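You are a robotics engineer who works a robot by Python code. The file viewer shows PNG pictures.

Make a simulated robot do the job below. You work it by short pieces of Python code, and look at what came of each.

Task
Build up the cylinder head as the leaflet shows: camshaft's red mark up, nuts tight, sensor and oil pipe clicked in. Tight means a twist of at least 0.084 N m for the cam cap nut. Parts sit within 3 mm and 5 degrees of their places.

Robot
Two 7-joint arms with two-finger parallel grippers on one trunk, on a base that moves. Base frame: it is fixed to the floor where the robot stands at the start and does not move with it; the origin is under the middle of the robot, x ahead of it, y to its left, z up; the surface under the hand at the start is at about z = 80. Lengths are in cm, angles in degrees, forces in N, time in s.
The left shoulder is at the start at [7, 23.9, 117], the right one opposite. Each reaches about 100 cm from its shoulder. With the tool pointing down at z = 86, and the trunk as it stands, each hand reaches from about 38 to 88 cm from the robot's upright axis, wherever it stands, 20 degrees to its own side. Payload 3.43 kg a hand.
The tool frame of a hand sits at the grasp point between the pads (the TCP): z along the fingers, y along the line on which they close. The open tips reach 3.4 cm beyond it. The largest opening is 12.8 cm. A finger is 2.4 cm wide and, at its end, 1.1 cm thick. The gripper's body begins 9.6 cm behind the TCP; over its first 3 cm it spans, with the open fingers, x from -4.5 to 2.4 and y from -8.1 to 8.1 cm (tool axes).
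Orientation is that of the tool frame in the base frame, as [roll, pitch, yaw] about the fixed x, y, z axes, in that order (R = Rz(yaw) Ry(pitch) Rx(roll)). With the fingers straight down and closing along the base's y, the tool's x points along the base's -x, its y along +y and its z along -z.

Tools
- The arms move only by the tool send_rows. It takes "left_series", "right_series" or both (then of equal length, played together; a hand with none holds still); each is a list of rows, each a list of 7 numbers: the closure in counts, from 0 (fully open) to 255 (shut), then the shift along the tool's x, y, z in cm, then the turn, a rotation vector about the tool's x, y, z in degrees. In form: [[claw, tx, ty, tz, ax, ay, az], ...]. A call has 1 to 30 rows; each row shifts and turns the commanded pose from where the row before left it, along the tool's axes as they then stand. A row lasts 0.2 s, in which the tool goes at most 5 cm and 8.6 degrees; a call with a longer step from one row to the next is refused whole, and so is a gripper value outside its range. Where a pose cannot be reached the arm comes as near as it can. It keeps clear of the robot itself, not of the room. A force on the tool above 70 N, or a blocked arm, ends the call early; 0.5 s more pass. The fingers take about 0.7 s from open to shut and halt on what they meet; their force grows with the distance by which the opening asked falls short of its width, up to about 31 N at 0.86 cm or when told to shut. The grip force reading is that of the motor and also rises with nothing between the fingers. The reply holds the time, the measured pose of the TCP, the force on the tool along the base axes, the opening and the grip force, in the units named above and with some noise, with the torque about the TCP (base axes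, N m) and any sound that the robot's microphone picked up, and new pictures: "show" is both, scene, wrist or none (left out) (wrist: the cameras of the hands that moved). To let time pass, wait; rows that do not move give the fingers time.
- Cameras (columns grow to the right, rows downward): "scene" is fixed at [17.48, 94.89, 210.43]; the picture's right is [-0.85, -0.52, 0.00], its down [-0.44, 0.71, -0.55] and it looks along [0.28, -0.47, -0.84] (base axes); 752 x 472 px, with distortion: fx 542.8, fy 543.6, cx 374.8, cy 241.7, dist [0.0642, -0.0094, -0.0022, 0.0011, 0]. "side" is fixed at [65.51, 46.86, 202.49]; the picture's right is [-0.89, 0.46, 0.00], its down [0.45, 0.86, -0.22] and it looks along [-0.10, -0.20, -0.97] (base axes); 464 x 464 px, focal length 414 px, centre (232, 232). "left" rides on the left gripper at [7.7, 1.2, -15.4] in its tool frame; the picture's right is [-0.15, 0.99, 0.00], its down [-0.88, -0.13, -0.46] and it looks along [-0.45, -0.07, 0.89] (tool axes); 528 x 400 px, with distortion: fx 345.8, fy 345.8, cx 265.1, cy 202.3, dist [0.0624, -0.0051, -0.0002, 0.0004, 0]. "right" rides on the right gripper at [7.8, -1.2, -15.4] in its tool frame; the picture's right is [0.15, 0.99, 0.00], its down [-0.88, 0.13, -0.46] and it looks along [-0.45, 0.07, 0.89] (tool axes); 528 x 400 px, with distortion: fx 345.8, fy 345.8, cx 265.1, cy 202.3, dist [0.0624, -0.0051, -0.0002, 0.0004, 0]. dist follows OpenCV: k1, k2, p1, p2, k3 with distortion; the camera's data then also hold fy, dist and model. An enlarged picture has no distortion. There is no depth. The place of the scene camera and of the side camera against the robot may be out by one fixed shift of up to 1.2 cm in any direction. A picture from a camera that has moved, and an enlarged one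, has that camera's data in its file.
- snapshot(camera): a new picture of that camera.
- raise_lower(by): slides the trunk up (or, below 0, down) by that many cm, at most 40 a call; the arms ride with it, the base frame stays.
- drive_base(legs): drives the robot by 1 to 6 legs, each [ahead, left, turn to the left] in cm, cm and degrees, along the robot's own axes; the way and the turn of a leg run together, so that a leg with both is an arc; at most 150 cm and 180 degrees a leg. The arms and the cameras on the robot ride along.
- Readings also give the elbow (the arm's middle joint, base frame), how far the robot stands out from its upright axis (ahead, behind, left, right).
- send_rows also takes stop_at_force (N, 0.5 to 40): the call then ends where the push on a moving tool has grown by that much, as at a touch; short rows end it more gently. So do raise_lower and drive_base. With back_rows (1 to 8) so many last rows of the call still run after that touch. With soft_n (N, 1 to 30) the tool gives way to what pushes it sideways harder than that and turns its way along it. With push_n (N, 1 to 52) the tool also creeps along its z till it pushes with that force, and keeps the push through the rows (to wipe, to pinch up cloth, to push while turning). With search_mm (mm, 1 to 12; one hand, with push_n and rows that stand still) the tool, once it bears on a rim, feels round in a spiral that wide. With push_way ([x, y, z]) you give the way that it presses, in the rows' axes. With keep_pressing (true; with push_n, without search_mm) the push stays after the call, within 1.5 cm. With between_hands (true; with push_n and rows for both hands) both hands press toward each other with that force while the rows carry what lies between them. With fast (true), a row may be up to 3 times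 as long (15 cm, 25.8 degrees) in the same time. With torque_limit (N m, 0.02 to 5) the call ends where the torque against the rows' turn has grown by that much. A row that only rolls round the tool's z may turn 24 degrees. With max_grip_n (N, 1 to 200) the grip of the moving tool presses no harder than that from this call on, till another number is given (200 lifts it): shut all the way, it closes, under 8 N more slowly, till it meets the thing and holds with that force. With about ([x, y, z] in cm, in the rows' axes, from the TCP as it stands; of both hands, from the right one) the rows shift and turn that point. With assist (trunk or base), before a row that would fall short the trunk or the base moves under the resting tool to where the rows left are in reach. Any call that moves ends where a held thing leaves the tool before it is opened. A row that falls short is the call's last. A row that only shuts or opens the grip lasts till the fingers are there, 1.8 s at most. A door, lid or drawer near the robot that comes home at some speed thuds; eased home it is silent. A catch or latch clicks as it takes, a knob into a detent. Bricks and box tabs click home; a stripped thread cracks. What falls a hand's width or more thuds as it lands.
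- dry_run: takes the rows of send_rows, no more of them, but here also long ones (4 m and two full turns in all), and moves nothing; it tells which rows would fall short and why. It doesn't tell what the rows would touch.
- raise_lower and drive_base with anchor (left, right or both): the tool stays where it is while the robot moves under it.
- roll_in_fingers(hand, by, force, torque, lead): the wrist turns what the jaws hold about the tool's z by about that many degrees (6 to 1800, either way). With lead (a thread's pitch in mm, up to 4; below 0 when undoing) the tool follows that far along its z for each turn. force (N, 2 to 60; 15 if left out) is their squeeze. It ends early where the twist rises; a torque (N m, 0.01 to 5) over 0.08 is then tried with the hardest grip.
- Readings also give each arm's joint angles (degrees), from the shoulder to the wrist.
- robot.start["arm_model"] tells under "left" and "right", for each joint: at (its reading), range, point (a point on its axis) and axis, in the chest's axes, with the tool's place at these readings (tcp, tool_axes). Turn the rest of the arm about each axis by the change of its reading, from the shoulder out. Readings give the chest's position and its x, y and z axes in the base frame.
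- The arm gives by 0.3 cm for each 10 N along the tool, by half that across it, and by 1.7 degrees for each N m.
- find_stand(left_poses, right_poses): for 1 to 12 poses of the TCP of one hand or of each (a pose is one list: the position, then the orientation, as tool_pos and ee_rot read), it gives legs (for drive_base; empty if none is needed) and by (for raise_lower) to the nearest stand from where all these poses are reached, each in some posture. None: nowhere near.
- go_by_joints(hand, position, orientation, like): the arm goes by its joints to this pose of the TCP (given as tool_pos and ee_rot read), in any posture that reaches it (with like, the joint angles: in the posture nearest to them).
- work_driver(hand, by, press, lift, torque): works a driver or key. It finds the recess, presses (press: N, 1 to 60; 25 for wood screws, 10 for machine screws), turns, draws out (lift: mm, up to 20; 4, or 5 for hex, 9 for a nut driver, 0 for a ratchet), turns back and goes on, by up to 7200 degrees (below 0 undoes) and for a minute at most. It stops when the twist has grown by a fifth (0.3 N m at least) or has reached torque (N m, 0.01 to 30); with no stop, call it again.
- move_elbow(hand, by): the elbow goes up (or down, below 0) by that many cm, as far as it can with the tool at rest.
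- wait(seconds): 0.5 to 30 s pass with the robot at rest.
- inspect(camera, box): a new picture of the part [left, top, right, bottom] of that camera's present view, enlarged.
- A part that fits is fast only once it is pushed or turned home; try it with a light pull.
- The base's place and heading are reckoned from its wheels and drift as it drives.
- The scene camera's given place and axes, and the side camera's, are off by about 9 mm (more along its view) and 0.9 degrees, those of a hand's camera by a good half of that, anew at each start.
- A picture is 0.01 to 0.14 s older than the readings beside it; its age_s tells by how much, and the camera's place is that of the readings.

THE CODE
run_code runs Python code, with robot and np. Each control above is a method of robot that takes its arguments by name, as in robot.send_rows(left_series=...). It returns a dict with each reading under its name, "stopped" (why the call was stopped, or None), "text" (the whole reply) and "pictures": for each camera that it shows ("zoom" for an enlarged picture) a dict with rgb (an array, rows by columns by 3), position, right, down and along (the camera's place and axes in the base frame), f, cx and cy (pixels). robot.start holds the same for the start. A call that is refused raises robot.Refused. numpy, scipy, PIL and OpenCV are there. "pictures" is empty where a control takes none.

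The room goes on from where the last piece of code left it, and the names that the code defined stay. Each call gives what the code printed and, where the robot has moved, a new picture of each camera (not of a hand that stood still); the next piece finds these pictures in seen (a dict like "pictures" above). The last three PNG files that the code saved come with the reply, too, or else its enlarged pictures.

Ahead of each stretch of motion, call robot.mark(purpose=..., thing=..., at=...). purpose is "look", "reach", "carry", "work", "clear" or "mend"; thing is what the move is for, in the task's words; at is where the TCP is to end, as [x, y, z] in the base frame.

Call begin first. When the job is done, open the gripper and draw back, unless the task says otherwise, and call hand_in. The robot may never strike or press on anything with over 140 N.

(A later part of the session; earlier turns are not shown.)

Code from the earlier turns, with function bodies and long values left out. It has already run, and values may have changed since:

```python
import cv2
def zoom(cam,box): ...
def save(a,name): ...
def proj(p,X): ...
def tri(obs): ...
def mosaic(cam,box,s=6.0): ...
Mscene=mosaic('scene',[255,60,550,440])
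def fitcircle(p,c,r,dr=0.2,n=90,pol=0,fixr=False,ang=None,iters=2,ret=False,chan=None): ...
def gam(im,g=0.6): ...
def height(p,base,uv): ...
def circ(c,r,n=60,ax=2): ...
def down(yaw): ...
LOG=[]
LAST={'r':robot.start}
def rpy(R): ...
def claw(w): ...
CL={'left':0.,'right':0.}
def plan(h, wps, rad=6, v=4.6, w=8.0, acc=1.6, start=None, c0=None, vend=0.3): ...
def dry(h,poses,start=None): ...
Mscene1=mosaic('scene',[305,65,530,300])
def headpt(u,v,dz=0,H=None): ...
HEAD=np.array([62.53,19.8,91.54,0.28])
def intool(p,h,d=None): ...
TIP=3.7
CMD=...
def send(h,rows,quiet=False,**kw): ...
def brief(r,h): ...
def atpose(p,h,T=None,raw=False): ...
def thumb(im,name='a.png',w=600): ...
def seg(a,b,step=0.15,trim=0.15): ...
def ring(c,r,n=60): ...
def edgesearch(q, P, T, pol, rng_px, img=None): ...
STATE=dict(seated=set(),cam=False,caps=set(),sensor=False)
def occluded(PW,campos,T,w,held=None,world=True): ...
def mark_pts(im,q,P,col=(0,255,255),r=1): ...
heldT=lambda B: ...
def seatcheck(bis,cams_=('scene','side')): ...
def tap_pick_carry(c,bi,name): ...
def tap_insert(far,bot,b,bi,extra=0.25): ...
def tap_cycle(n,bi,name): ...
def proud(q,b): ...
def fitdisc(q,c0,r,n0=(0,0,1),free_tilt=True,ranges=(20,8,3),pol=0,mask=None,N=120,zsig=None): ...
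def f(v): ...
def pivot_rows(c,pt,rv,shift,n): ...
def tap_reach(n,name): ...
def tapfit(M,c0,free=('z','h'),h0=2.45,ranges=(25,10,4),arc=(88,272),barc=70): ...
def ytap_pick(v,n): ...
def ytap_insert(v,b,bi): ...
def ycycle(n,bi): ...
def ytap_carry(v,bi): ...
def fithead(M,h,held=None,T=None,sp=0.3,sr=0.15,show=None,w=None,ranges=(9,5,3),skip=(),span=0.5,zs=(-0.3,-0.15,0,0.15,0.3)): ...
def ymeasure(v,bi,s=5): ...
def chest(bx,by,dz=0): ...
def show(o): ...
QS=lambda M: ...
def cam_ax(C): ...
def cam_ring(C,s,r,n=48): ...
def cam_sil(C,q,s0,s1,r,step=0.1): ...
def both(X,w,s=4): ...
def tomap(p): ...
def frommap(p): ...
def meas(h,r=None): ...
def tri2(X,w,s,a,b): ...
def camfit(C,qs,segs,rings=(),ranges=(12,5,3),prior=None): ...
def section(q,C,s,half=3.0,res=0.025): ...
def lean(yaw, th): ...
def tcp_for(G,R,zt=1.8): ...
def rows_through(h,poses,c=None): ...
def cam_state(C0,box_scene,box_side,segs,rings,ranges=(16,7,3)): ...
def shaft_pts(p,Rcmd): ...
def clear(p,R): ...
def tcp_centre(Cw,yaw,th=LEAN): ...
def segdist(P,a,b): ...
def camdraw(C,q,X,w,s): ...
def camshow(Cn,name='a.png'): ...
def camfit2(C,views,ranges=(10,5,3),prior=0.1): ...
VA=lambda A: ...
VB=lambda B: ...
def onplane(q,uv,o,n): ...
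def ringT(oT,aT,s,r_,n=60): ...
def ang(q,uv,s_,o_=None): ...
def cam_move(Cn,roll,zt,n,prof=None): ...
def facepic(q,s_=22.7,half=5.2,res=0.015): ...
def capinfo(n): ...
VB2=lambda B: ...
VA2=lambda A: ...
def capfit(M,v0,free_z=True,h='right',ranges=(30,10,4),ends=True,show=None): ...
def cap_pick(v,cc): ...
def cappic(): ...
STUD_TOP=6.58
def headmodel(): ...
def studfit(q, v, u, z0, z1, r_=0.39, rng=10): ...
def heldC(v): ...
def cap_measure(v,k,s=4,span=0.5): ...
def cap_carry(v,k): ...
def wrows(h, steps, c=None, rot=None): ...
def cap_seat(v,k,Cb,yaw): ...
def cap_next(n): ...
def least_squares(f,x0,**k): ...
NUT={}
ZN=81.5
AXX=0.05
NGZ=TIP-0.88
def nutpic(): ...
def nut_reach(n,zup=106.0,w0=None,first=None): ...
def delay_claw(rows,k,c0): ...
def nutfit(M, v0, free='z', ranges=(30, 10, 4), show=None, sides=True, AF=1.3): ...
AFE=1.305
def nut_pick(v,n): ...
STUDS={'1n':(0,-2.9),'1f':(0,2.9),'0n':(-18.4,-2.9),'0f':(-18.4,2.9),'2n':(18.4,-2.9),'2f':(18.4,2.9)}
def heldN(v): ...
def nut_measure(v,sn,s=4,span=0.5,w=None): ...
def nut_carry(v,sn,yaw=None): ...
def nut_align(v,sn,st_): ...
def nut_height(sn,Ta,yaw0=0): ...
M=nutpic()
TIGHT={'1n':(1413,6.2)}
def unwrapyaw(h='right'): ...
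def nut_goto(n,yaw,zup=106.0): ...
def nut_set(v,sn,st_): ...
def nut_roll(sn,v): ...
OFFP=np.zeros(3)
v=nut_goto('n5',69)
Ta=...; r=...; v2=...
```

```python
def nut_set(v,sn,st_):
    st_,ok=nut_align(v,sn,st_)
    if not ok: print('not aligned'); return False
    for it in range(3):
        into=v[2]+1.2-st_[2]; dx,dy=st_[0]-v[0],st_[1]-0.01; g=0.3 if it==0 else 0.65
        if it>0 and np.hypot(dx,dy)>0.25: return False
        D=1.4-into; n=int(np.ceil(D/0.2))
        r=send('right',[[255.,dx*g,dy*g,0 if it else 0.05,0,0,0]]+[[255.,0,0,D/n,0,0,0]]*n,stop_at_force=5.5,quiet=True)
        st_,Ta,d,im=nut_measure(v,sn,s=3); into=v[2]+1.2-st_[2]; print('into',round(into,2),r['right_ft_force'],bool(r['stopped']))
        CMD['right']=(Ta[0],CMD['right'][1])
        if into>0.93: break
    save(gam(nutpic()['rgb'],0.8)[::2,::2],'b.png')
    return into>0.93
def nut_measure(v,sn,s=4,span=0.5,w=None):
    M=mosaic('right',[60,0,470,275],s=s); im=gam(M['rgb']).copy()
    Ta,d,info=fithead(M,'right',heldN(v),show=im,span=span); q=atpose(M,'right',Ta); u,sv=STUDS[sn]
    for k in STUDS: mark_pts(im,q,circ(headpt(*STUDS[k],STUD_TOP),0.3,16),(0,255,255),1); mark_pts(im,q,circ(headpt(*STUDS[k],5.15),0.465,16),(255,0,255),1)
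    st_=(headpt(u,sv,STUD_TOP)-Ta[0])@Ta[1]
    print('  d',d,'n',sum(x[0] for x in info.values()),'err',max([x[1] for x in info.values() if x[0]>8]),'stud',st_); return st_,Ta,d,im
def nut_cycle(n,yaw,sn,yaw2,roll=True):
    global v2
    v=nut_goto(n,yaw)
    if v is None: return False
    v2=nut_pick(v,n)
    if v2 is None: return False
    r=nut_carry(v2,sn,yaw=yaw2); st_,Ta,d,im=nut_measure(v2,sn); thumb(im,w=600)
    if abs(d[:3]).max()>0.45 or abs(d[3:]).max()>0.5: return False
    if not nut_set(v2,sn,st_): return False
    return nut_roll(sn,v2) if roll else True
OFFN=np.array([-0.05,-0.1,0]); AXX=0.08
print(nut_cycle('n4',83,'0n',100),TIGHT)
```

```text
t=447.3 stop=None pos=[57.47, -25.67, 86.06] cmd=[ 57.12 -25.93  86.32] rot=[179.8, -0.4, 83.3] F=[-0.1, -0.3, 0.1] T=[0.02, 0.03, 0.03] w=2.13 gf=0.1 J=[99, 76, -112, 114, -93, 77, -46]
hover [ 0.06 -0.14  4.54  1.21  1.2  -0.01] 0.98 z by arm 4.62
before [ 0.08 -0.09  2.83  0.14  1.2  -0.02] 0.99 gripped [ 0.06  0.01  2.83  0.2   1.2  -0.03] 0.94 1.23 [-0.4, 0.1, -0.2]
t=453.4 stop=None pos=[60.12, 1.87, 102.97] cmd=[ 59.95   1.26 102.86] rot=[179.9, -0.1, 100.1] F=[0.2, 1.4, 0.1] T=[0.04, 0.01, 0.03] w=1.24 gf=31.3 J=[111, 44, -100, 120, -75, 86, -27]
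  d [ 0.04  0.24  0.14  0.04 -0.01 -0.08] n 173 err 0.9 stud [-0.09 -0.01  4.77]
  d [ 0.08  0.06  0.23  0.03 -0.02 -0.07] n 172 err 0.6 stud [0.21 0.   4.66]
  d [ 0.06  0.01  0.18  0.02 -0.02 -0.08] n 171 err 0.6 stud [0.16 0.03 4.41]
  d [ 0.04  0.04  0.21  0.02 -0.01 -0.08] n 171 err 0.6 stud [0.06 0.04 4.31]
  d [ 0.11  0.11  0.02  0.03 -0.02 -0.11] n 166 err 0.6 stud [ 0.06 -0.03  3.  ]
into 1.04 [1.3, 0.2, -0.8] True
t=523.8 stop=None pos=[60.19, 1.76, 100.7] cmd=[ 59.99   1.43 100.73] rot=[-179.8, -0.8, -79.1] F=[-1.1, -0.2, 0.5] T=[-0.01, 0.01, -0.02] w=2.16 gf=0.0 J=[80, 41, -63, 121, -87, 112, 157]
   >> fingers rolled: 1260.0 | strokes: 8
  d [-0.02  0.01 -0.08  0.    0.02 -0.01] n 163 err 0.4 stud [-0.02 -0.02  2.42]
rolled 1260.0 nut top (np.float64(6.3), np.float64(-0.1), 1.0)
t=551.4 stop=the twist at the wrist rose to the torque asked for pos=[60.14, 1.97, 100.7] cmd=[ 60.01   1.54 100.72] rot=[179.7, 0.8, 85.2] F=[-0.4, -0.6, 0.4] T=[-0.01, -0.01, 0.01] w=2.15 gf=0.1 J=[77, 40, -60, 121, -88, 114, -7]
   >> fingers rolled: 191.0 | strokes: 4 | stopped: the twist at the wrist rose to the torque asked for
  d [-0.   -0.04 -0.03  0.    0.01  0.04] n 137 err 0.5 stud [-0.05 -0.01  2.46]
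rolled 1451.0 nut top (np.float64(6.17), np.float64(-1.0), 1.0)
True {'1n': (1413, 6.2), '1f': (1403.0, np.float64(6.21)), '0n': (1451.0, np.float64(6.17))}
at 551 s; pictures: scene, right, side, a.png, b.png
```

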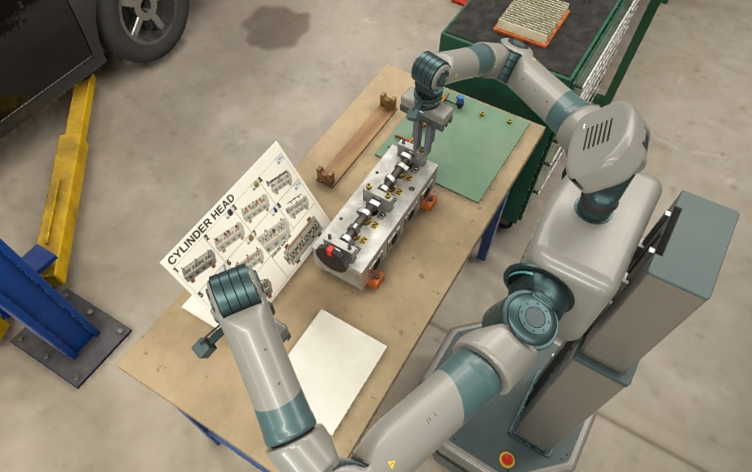

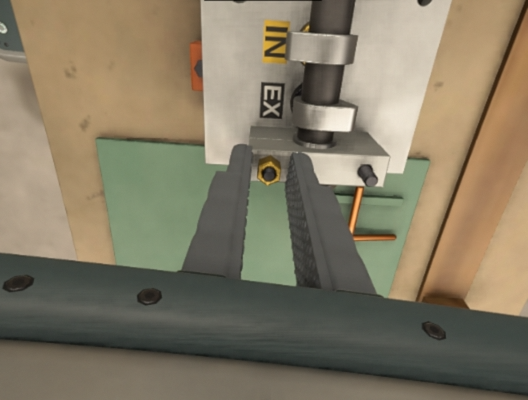

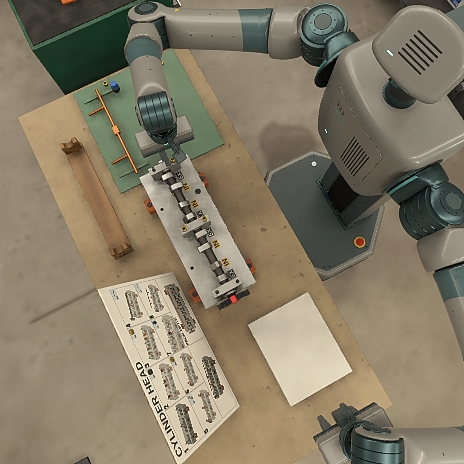

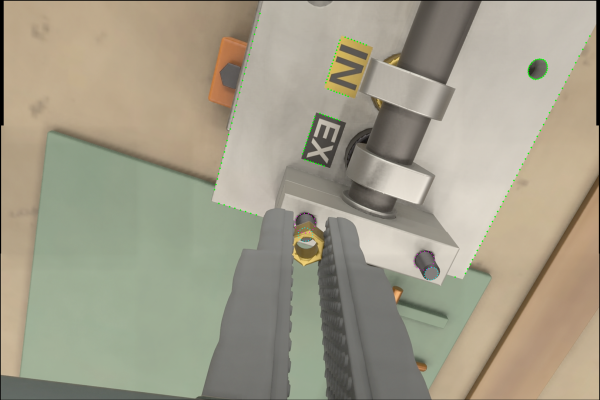

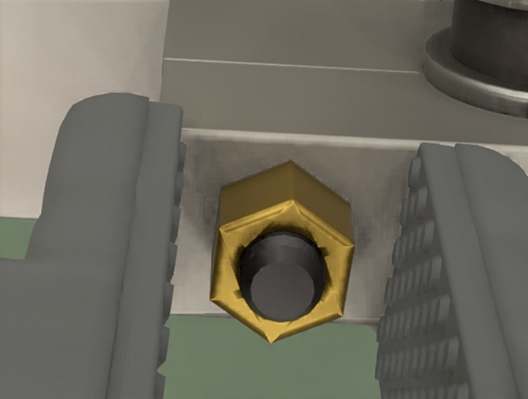

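```python
OFFN=np.array([-0.05,-0.15,-0.05]); AXX=0.06
print(nut_cycle('n2',72.6,'0f',100),TIGHT,LAST['r']['right_elbow'])
```

```text
t=555.9 stop=None pos=[57.15, -35.78, 86.16] cmd=[ 56.97 -36.09  86.32] rot=[179.9, -0.3, 72.8] F=[-0.8, -0.7, -0.2] T=[-0.01, 0.01, 0.0] w=2.15 gf=0.1 J=[78, 83, -87, 103, -93, 81, -53]
hover [ 0.07  0.05  4.69  1.26  1.2  -0.02] 1.0 z by arm 4.71
before [ 0.04 -0.03  2.81  0.02  1.2  -0.02] 1.0 gripped [ 0.03  0.01  2.81  0.35  1.2  -0.02] 0.95 1.24 [0.1, 0.4, 0.3]
t=562.4 stop=None pos=[65.96, 1.78, 102.86] cmd=[ 65.74   1.29 102.79] rot=[179.8, -0.1, 100.1] F=[0.1, -0.1, 0.1] T=[-0.03, 0.01, -0.02] w=1.25 gf=30.7 J=[96, 42, -82, 109, -83, 99, -32]
  d [ 0.17  0.08  0.02  0.    0.01 -0.08] n 136 err 0.8 stud [ 0.12 -0.1   4.58]
  d [ 0.1  -0.12  0.07 -0.    0.   -0.06] n 135 err 0.5 stud [0.23 0.09 4.43]
  d [ 0.03 -0.09  0.1  -0.    0.01 -0.07] n 137 err 0.4 stud [0.06 0.11 4.29]
  d [ 0.04 -0.05  0.01 -0.    0.   -0.06] n 137 err 0.5 stud [-0.01  0.03  4.18]
  d [ 0.12 -0.08  0.3  -0.    0.   -0.09] n 130 err 0.6 stud [ 0.05 -0.05  2.85]
into 1.16 [0.4, -1.7, 3.4] False
t=632.0 stop=None pos=[65.93, 2.06, 100.74] cmd=[ 65.73   1.58 100.81] rot=[-179.7, -0.9, -79.9] F=[0.2, -0.3, -0.4] T=[0.01, -0.01, -0.01] w=2.16 gf=0.0 J=[80, 38, -63, 110, -92, 113, 149]
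   >> fingers rolled: 1260.0 | strokes: 8
  d [ 0.02 -0.06  0.03 -0.   -0.    0.  ] n 74 err 0.1 stud [ 0.02 -0.02  2.61]
rolled 1260.0 nut top (np.float64(6.32), np.float64(-0.1), 0.99)
t=660.7 stop=the twist at the wrist rose to the torque asked for pos=[65.93, 2.1, 100.75] cmd=[ 65.81   1.66 100.82] rot=[179.7, 1.0, 83.1] F=[0.4, 0.0, 0.2] T=[0.01, -0.02, 0.04] w=2.06 gf=0.0 J=[80, 38, -64, 110, -91, 112, -14]
   >> fingers rolled: 181.0 | strokes: 4 | stopped: the twist at the wrist rose to the torque asked for
  d [-0.01 -0.15 -0.03 -0.01  0.01 -0.  ] n 102 err 0.7 stud [ 0.01 -0.01  2.58]
rolled 1441.0 nut top (np.float64(6.17), np.float64(-2.7), 0.99)
True {'1n': (1413, 6.2), '1f': (1403.0, np.float64(6.21)), '0n': (1451.0, np.float64(6.17)), '0f': (1441.0, np.float64(6.17))} [51.59, -25.94, 112.52]
at 661 s; pictures: scene, right, side, a.png, b.png
```

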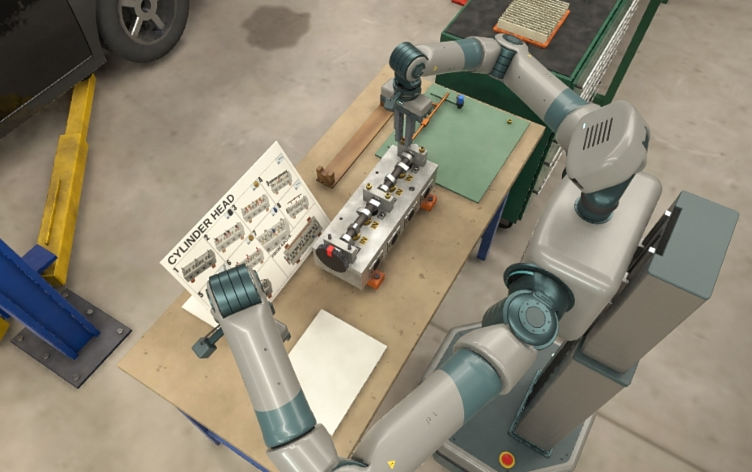

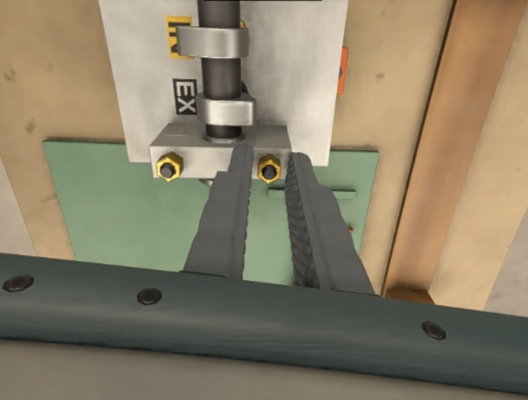

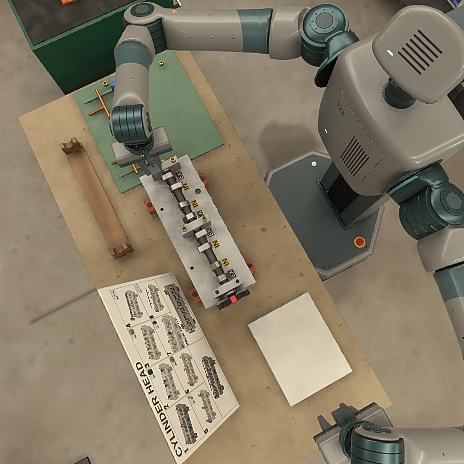

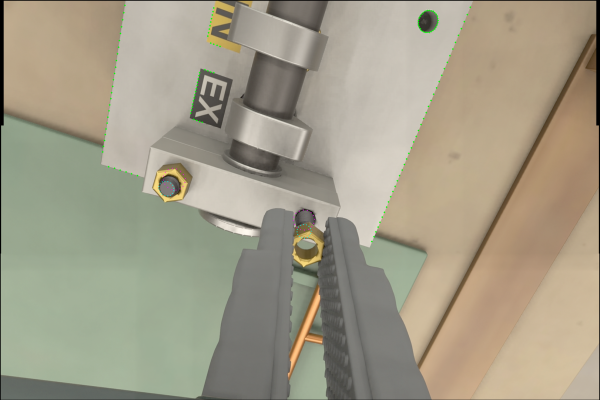

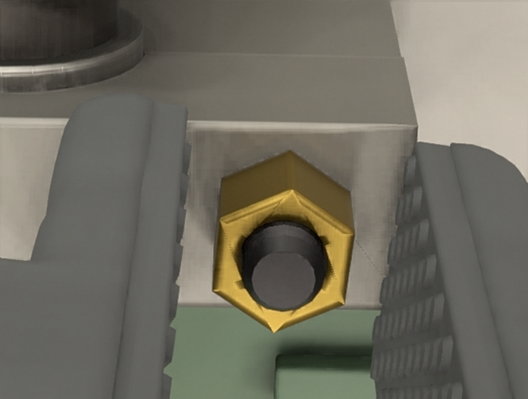

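```python
OFFN=np.array([-0.08,-0.05,-0.05])
def nut_align(v,sn,st_):
    cx,cy=v[0]+v[5]*0.5,0.01; zb=v[2]+1.2
    for it in range(3):
        dx,dy,gap=st_[0]-cx,st_[1]-cy,st_[2]-zb
        if np.hypot(dx,dy)<0.08 or (it>0 and np.hypot(dx,dy)<0.11): return st_,True
        if np.hypot(dx,dy)>0.6: return st_,False
        dz=max(0,min(0.2,gap-0.25)); g=0.65 if np.hypot(dx,dy)<0.25 else 0.8
        send('right',[[255.,dx*g*.6,dy*g*.6,dz/2,0,0,0],[255.,dx*g*.4,dy*g*.4,dz/2,0,0,0]],quiet=True)
        st_,Ta,d,im=nut_measure(v,sn,s=3)
    return st_,np.hypot(st_[0]-cx,st_[1]-cy)<0.13
print(nut_cycle('n1',105.5,'2n',115,roll=False),LAST['r']['right_elbow'])
z=zoom('scene',[320,225,380,265]); save(gam(z['rgb'],0.8),'c.png')
```

```text
t=665.6 stop=None pos=[48.43, -37.35, 86.11] cmd=[ 48.   -37.7   86.32] rot=[179.6, -0.2, 105.9] F=[-0.6, 0.0, 0.6] T=[0.0, 0.02, 0.0] w=2.06 gf=0.0 J=[75, 95, -87, 113, -94, 78, -87]
hover [ 0.08 -0.11  4.63 -2.75  1.2  -0.01] 1.0 z by arm 4.62
before [ 0.12 -0.02  2.83 -0.42  1.2  -0.01] 0.9 gripped [ 0.11  0.03  2.83  0.63  1.2  -0.02] 0.83 1.24 [0.4, 0.2, 0.1]
t=673.9 stop=None pos=[59.44, 38.46, 103.03] cmd=[ 59.62  38.06 102.8 ] rot=[179.8, -0.2, 115.3] F=[-1.0, -0.3, -0.3] T=[0.03, 0.01, 0.01] w=1.24 gf=31.0 J=[98, -4, -84, 89, -83, 96, -21]
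  d [-0.11  0.05  0.18  0.01 -0.   -0.  ] n 86 err 0.2 stud [0.04 0.2  4.76]
  d [-0.05 -0.03  0.27  0.   -0.01 -0.01] n 91 err 0.2 stud [0.17 0.05 4.65]
  d [ 0.05  0.   -0.03  0.   -0.    0.01] n 77 err 0.1 stud [ 0.15 -0.05  2.86]
into 1.17 [1.5, 0.3, 1.0] True
True [58.48, 4.36, 121.77]
at 678 s; pictures: scene, right, side, a.png, b.png, c.png
```

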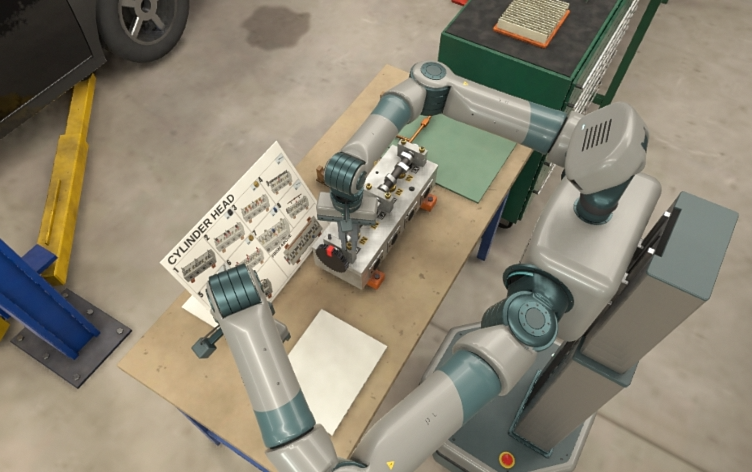

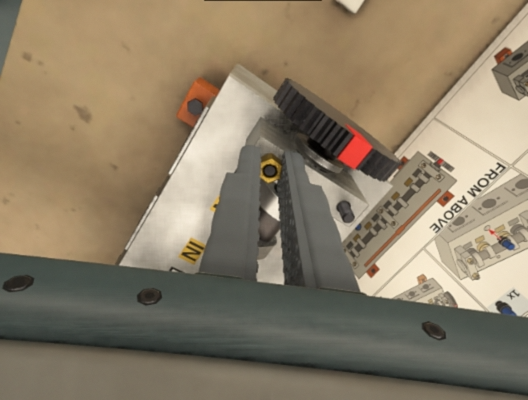

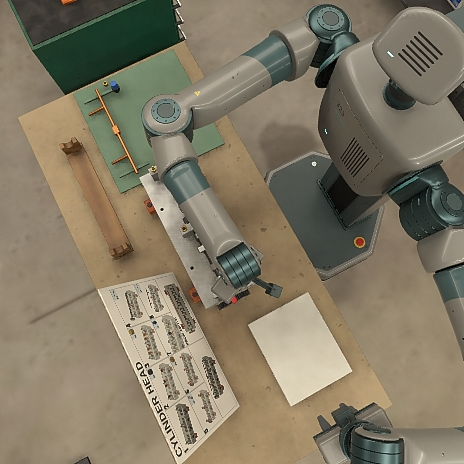

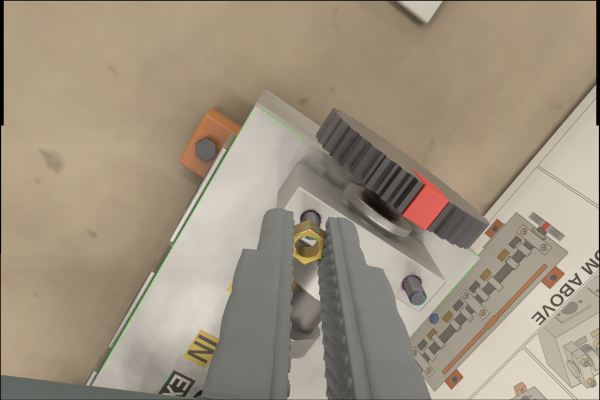

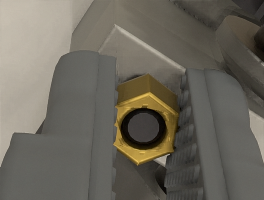

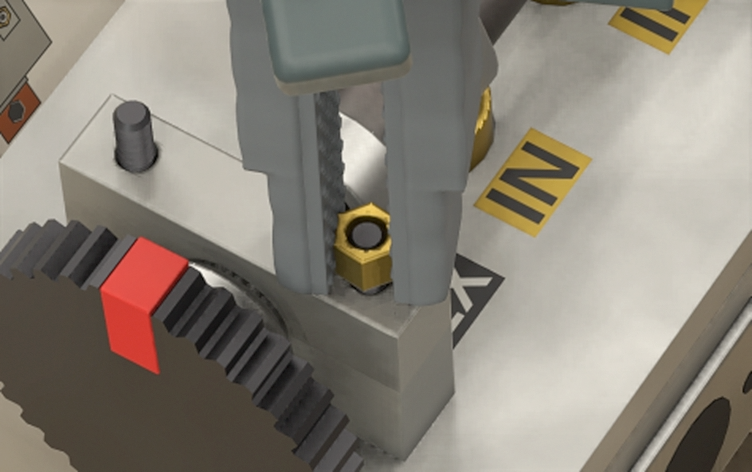

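```python
import inspect as _i
print(nut_roll('2n',v2),TIGHT)
```

```text
t=735.6 stop=None pos=[59.74, 38.51, 100.76] cmd=[ 59.67  38.21 100.71] rot=[-179.6, -0.4, -85.0] F=[0.4, 0.3, -0.3] T=[0.05, 0.0, 0.02] w=2.14 gf=0.1 J=[114, -7, -107, 89, -65, 73, 173]
   >> fingers rolled: 1100.0 | strokes: 7
  d [-0.01  0.02 -0.06  0.    0.02  0.01] n 118 err 0.7 stud [-0.    0.    2.43]
rolled 1100.0 nut top (np.float64(6.36), np.float64(-0.1), 0.92)
t=766.4 stop=the twist at the wrist rose to the torque asked for pos=[59.69, 38.54, 100.62] cmd=[ 59.64  38.24 100.63] rot=[179.4, -0.2, -16.3] F=[0.6, 0.3, 0.0] T=[0.01, 0.0, 0.0] w=2.17 gf=0.0 J=[106, -5, -97, 89, -74, 83, 108]
   >> fingers rolled: 293.0 | strokes: 4 | stopped: the twist at the wrist rose to the torque asked for
  d [-0.03 -0.04  0.01 -0.01  0.   -0.01] n 44 err 0.2 stud [ 0.05 -0.06  2.42]
rolled 1393.0 nut top (np.float64(6.3), np.float64(0.8), 1.0)
True {'1n': (1413, 6.2), '1f': (1403.0, np.float64(6.21)), '0n': (1451.0, np.float64(6.17)), '0f': (1441.0, np.float64(6.17)), '2n': (1393.0, np.float64(6.3))}
at 766 s; pictures: scene, right, side, b.png
```

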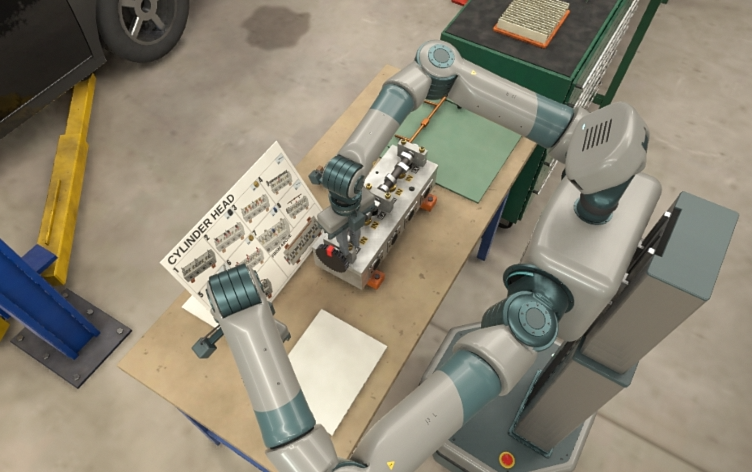

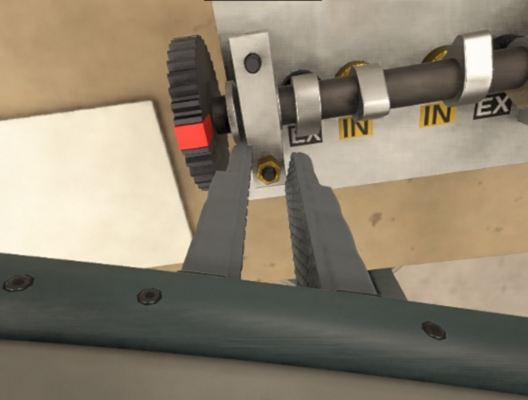

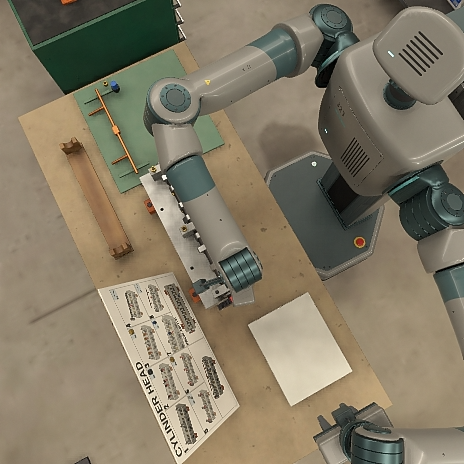

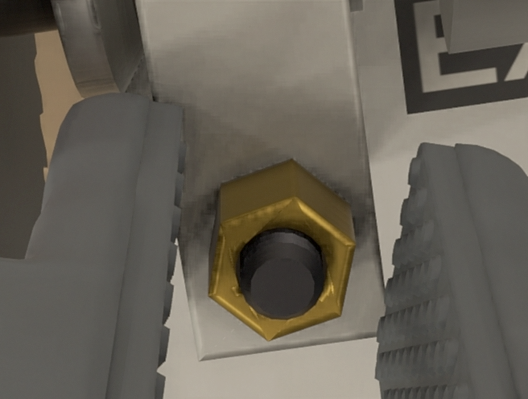

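```python
import inspect as _i
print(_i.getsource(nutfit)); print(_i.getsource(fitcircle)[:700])
M=nutpic(); Ta=CMD['right']; s_=(headpt(*STUDS['2n'],STUD_TOP)-Ta[0])@Ta[1]; print(s_)
im=gam(M['rgb'],0.8).copy()
v,i=nutfit(M,[s_[0],s_[1],s_[2]+0.35,0,1.2,0],free='',AF=AFE,ranges=(16,6,3),show=im); print(v,i)
q=atpose(M,'right',Ta)
X=Ta[0]+Ta[1]@v[:3]
c,r_,inl=fitcircle(q,headpt(*STUDS['2n'],STUD_TOP),0.27,0.12)
print(c,r_,inl, headpt(*STUDS['2n'],STUD_TOP), 'nut top at stud axis',height(q,c,proj(q,X)[0])[0]-HEAD[2])
mark_pts(im,q,circ(c,r_,24),(0,255,255),1)
save(im,'a.png')
```

```text
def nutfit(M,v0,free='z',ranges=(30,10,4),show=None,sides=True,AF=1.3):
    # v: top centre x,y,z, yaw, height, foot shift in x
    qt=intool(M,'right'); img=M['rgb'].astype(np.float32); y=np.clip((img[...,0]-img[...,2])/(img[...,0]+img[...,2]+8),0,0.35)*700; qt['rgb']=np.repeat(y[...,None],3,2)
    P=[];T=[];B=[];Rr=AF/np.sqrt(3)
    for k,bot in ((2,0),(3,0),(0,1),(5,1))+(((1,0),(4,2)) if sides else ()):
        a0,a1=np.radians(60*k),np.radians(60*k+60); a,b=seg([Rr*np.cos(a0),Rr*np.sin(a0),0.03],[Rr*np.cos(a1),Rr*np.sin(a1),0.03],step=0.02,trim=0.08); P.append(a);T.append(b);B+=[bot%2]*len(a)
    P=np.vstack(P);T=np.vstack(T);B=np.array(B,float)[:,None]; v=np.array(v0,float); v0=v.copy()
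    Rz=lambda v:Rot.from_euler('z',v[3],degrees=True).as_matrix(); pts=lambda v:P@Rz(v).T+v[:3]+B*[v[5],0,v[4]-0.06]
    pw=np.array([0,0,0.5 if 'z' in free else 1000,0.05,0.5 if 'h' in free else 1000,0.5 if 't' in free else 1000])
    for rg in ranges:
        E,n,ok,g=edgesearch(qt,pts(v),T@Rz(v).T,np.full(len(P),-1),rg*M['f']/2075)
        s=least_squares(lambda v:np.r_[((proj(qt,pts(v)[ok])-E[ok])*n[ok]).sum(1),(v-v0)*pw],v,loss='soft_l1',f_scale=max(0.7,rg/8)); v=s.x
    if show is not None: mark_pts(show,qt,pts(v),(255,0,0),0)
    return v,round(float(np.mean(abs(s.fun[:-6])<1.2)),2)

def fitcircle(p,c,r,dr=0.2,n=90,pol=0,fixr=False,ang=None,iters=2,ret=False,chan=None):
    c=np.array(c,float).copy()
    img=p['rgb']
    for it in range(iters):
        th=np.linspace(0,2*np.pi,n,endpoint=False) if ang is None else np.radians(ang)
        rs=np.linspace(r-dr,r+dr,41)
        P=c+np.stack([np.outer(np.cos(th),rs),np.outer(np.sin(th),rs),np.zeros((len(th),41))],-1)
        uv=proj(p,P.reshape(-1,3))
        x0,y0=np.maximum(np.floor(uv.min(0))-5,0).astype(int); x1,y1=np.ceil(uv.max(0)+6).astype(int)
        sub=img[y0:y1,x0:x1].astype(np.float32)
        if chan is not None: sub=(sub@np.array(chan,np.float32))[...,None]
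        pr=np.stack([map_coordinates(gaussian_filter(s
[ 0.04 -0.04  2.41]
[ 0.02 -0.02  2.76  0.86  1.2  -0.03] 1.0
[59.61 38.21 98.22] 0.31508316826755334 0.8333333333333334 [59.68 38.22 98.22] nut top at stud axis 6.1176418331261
at 766 s; pictures: a.png
```

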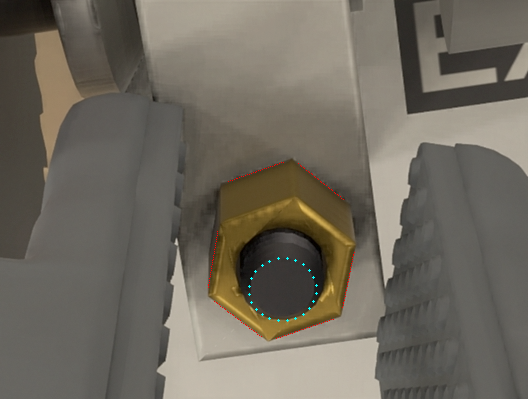

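```python
print(nut_cycle('n3',129,'2f',112,roll=False))
```

```text
t=772.3 stop=None pos=[67.54, -38.95, 86.32] cmd=[ 67.26 -39.26  86.32] rot=[179.9, 0.0, 129.2] F=[0.0, 0.5, -0.1] T=[0.03, 0.03, -0.02] w=2.17 gf=0.0 J=[85, 70, -94, 79, -90, 82, -120]
hover [ 0.18 -0.08  4.72 -0.91  1.2  -0.02] 0.91 z by arm 4.89
x was 0.21877041409737139
before [ 0.07 -0.03  2.73 -0.51  1.2  -0.03] 0.89 gripped [ 0.07  0.    2.73  0.83  1.2  -0.04] 0.91 1.24 [0.0, 0.2, 0.2]
t=781.8 stop=None pos=[65.25, 38.78, 102.63] cmd=[ 65.42  38.16 102.7 ] rot=[179.8, -0.2, 112.3] F=[-0.6, -0.9, 0.0] T=[-0.02, -0.03, 0.03] w=1.24 gf=31.2 J=[101, -5, -89, 78, -80, 91, -29]
  d [-0.09  0.14 -0.08  0.07  0.02  0.13] n 163 err 0.9 stud [-0.08  0.12  4.4 ]
  d [-0.08  0.08 -0.08  0.04  0.01  0.13] n 167 err 0.6 stud [0.06 0.07 4.2 ]
  d [ 0.01  0.03 -0.03  0.04  0.01  0.14] n 163 err 0.7 stud [ 0.11 -0.02  3.81]
into 0.12 [0.2, -0.2, 0.6] True
  d [ 0.   -0.02 -0.12  0.08  0.    0.15] n 150 err 0.8 stud [ 0.04 -0.02  2.86]
into 1.07 [-0.1, 3.2, 0.0] True
True
at 787 s; pictures: scene, right, side, a.png, b.png
```

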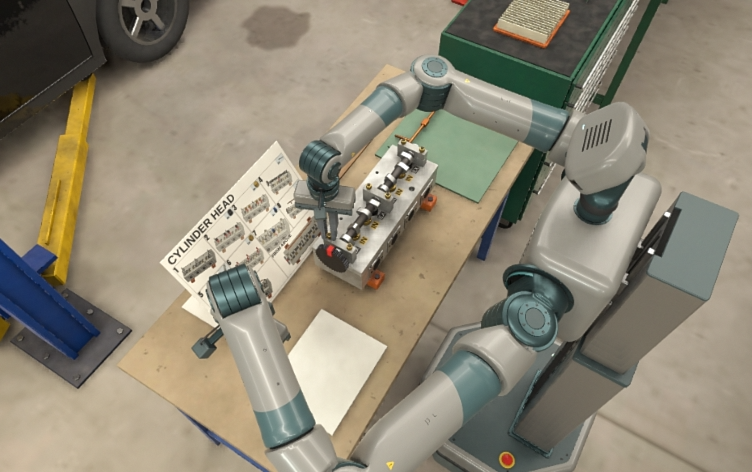

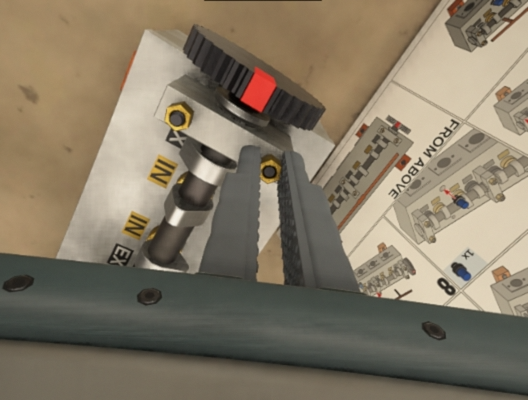

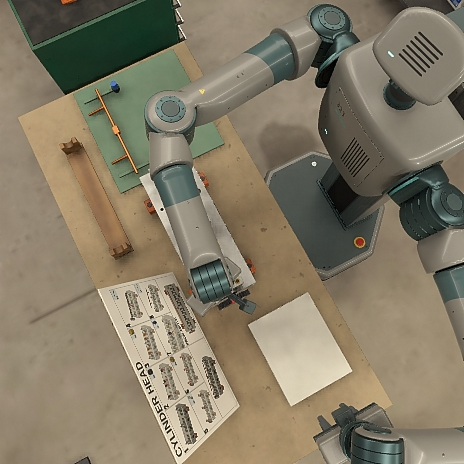

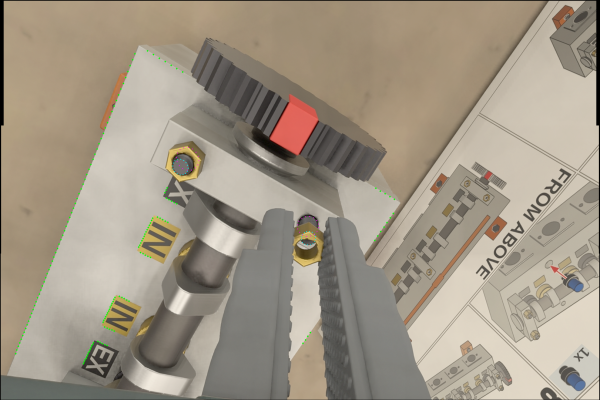

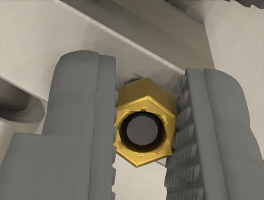

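```python
print(nut_roll('2f',v2),TIGHT)
```

```text
t=844.3 stop=None pos=[65.5, 38.59, 100.72] cmd=[ 65.43  38.25 100.77] rot=[180.0, 1.0, -87.0] F=[0.0, 0.3, 0.3] T=[0.0, 0.0, -0.02] w=2.15 gf=0.1 J=[105, -5, -98, 79, -73, 82, 169]
   >> fingers rolled: 1100.0 | strokes: 7
  d [ 0.02  0.01 -0.01  0.   -0.    0.  ] n 77 err 0.1 stud [ 0.04 -0.03  2.54]
rolled 1100.0 nut top (np.float64(6.39), np.float64(0.3), 0.97)
t=882.8 stop=the twist at the wrist rose to the torque asked for pos=[65.46, 38.54, 100.59] cmd=[ 65.39  38.2  100.59] rot=[-179.5, -0.4, 34.4] F=[0.3, 0.1, 0.4] T=[0.0, 0.01, 0.03] w=2.14 gf=0.0 J=[99, -5, -90, 79, -81, 90, 49]
   >> fingers rolled: 303.0 | strokes: 5 | stopped: the twist at the wrist rose to the torque asked for
  d [ 0.03 -0.04 -0.02  0.    0.    0.01] n 108 err 0.4 stud [ 0.1  -0.04  2.35]
rolled 1403.0 nut top (np.float64(6.27), np.float64(0.9), 0.94)
True {'1n': (1413, 6.2), '1f': (1403.0, np.float64(6.21)), '0n': (1451.0, np.float64(6.17)), '0f': (1441.0, np.float64(6.17)), '2n': (1393.0, np.float64(6.3)), '2f': (1403.0, np.float64(6.27))}
at 883 s; pictures: scene, right, side, b.png
```

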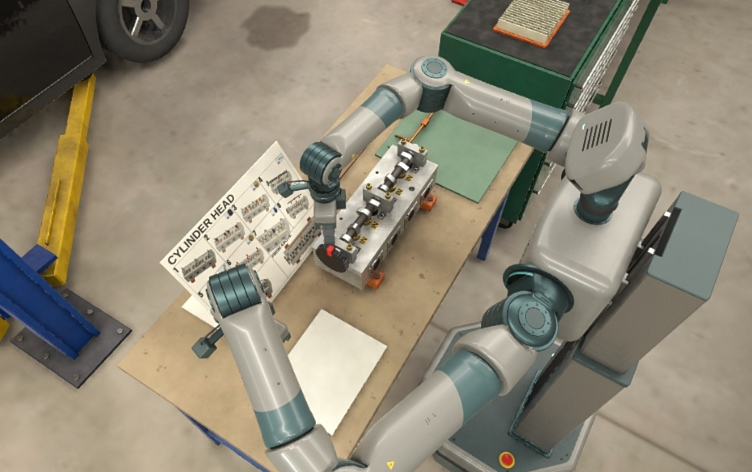

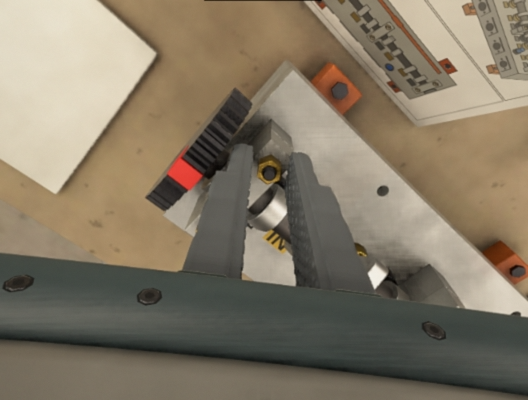

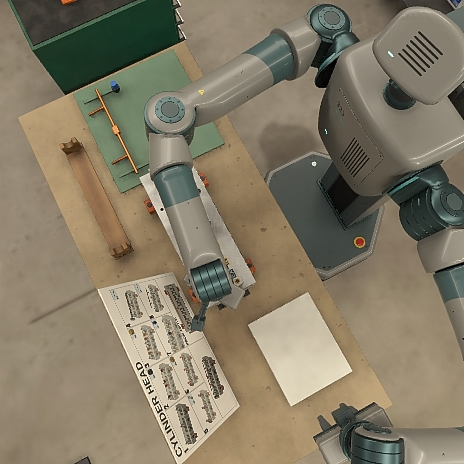

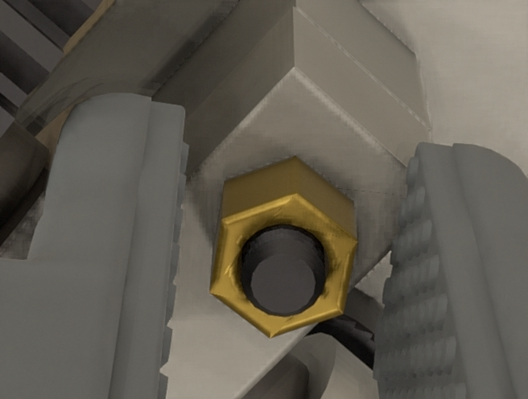

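```python
STATE['nuts']=set(STUDS)
Ms=QS(mosaic('side',[75,65,165,185],s=6)); save(gam(Ms['rgb']),'a.png')
M2=QS(mosaic('scene',[380,85,470,160],s=6)); save(gam(M2['rgb']),'b.png')
M3=mosaic('right',[300,0,528,130],s=4); save(gam(M3['rgb']),'c.png')
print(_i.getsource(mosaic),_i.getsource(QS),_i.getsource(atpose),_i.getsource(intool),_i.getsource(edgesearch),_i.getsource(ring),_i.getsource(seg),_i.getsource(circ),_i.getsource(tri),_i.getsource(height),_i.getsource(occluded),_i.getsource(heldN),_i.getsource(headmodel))
```

```text
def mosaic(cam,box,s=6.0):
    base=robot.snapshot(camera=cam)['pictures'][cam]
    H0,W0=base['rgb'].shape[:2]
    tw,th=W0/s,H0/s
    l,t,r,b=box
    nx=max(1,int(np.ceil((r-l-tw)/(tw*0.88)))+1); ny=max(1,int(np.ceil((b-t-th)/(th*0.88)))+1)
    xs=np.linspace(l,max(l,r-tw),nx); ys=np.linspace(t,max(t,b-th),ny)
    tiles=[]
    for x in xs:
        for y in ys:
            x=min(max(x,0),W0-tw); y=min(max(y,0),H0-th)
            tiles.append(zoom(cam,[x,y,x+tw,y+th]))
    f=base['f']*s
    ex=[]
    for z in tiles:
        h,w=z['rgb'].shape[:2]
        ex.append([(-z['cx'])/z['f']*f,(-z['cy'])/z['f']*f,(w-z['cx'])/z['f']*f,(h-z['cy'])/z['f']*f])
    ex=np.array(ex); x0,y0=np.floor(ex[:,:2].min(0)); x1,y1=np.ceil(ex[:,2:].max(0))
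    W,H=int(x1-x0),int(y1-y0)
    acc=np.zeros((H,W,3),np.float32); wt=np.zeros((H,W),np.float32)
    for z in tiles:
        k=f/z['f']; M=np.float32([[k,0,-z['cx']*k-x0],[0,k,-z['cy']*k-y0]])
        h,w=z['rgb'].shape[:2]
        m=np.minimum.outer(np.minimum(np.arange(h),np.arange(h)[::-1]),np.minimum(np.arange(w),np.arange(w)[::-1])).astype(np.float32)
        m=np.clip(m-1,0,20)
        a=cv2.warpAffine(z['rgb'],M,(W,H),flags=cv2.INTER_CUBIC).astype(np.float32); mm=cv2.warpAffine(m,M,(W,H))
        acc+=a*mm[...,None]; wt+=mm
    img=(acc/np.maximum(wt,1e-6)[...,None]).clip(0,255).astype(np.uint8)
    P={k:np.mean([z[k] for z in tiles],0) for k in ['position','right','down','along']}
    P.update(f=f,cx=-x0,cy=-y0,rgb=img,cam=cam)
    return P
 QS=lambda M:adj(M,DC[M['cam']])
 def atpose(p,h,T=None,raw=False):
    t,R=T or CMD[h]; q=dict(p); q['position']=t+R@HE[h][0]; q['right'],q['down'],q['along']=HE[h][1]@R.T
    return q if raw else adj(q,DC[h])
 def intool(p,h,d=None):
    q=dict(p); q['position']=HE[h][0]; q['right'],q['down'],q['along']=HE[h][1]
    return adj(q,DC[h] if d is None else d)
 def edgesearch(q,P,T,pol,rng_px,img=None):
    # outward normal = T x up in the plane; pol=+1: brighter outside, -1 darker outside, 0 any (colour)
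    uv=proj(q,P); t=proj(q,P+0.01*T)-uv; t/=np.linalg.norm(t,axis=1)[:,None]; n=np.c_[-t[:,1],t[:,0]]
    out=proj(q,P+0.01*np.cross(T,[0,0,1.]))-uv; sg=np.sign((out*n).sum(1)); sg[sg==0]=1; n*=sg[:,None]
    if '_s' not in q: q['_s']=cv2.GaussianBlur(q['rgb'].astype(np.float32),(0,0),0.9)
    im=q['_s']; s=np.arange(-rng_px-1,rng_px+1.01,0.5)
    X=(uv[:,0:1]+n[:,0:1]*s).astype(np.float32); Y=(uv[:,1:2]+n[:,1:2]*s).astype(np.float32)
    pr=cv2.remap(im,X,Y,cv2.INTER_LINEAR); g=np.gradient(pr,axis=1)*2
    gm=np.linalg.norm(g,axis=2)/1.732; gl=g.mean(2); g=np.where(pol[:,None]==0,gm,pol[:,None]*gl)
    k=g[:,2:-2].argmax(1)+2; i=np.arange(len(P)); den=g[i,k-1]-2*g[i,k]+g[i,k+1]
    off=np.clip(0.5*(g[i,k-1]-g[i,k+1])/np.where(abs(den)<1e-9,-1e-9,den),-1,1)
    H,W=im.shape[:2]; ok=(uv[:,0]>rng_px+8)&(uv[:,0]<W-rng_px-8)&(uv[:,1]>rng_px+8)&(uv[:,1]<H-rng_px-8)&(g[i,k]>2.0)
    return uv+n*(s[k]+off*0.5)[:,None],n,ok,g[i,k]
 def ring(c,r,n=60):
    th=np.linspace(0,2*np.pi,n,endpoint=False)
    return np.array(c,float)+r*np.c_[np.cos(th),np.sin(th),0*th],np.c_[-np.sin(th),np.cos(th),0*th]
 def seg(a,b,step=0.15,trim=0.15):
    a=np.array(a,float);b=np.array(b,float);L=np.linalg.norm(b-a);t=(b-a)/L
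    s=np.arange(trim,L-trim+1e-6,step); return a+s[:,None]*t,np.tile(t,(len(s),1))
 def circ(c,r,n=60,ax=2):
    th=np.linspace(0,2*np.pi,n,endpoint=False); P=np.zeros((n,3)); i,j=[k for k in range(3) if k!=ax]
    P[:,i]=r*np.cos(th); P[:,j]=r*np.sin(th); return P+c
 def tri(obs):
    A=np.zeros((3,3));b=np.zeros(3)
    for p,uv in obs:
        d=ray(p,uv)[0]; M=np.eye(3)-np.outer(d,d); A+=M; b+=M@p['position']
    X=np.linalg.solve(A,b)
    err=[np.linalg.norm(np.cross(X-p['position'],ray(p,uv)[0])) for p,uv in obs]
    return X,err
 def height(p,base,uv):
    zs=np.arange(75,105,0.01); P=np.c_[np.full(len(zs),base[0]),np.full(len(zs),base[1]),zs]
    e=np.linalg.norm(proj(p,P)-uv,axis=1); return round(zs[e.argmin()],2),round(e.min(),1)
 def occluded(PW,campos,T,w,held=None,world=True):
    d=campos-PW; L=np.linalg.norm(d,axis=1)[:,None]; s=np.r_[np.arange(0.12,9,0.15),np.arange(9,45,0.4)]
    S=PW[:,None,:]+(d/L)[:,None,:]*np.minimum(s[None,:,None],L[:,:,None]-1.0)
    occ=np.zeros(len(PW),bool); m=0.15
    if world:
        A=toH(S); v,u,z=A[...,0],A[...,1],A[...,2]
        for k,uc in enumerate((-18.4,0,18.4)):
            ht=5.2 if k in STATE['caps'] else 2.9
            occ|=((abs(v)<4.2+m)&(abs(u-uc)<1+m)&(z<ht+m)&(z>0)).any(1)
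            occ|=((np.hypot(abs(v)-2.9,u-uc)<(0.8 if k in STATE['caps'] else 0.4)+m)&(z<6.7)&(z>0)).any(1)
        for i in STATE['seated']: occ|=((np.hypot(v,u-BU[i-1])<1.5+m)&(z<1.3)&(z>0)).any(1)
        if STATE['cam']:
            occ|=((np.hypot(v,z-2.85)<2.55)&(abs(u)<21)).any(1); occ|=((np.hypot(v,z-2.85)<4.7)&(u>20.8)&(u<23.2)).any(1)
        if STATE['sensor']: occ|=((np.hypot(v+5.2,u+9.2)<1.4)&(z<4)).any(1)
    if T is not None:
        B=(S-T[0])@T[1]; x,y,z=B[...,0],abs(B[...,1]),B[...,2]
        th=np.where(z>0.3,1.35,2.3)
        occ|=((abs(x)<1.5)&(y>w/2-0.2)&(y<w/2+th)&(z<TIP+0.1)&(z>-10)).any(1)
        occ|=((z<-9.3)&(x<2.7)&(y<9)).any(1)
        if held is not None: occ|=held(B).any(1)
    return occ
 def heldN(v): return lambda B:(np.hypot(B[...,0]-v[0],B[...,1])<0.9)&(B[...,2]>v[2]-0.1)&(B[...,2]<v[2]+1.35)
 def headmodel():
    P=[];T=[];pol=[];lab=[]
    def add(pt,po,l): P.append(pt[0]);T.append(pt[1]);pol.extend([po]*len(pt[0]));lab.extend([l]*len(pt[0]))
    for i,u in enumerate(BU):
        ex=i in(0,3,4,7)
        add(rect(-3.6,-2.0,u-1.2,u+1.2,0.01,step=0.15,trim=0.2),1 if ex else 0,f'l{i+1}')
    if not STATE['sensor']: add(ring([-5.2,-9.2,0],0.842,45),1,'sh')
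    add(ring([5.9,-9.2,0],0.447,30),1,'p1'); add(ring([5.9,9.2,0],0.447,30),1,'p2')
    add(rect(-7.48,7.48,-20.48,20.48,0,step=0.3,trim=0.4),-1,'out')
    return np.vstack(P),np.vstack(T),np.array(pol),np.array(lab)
at 883 s; pictures: a.png, b.png, c.png
```

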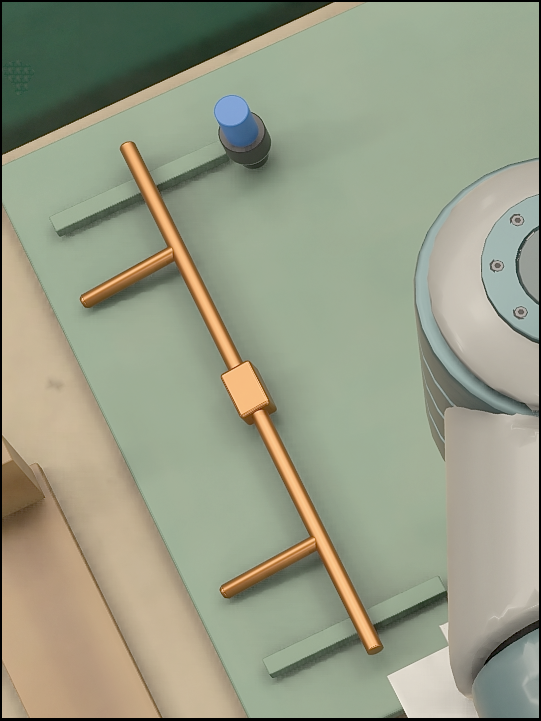

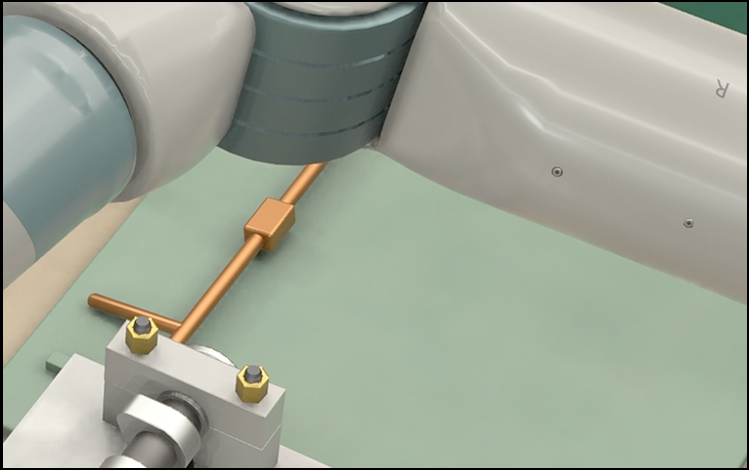

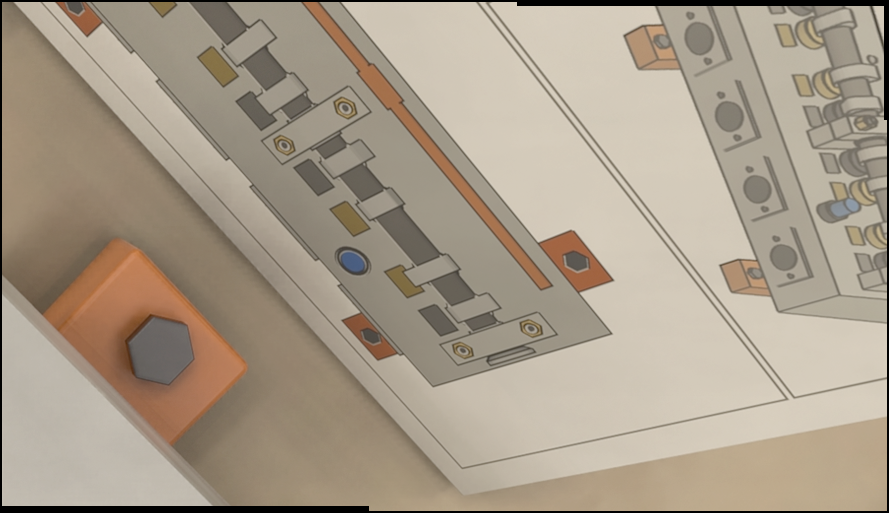

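```python
def cropat(q,X,half,k=4):
    uv=proj(q,np.array(X,float))[0]; x0,y0=int(uv[0]-half),int(uv[1]-half)
    o=dict(q); o.pop('_s',None); sub=cv2.getRectSubPix(q['rgb'],(2*half,2*half),(x0+half-0.5,y0+half-0.5))
    o['rgb']=cv2.resize(sub,None,fx=k,fy=k,interpolation=cv2.INTER_CUBIC); o['f']=q['f']*k; o['cx']=(q['cx']-x0+0.5)*k-0.5; o['cy']=(q['cy']-y0+0.5)*k-0.5
    return o
ims=[]
for q in (Ms,QS(Mscene),QS(Mscene1)):
    o=cropat(q,[64.9,-35.4,82.5],60); ims.append(gam(o['rgb']))
save(np.hstack(ims),'a.png')
L=QS(mosaic('scene',[225,160,335,290],s=6)); save(gam(L['rgb']),'b.png')
L2=QS(mosaic('side',[135,265,245,420],s=6)); save(gam(L2['rgb']),'c.png')
```

```text
at 883 s; pictures: a.png, b.png, c.png
```

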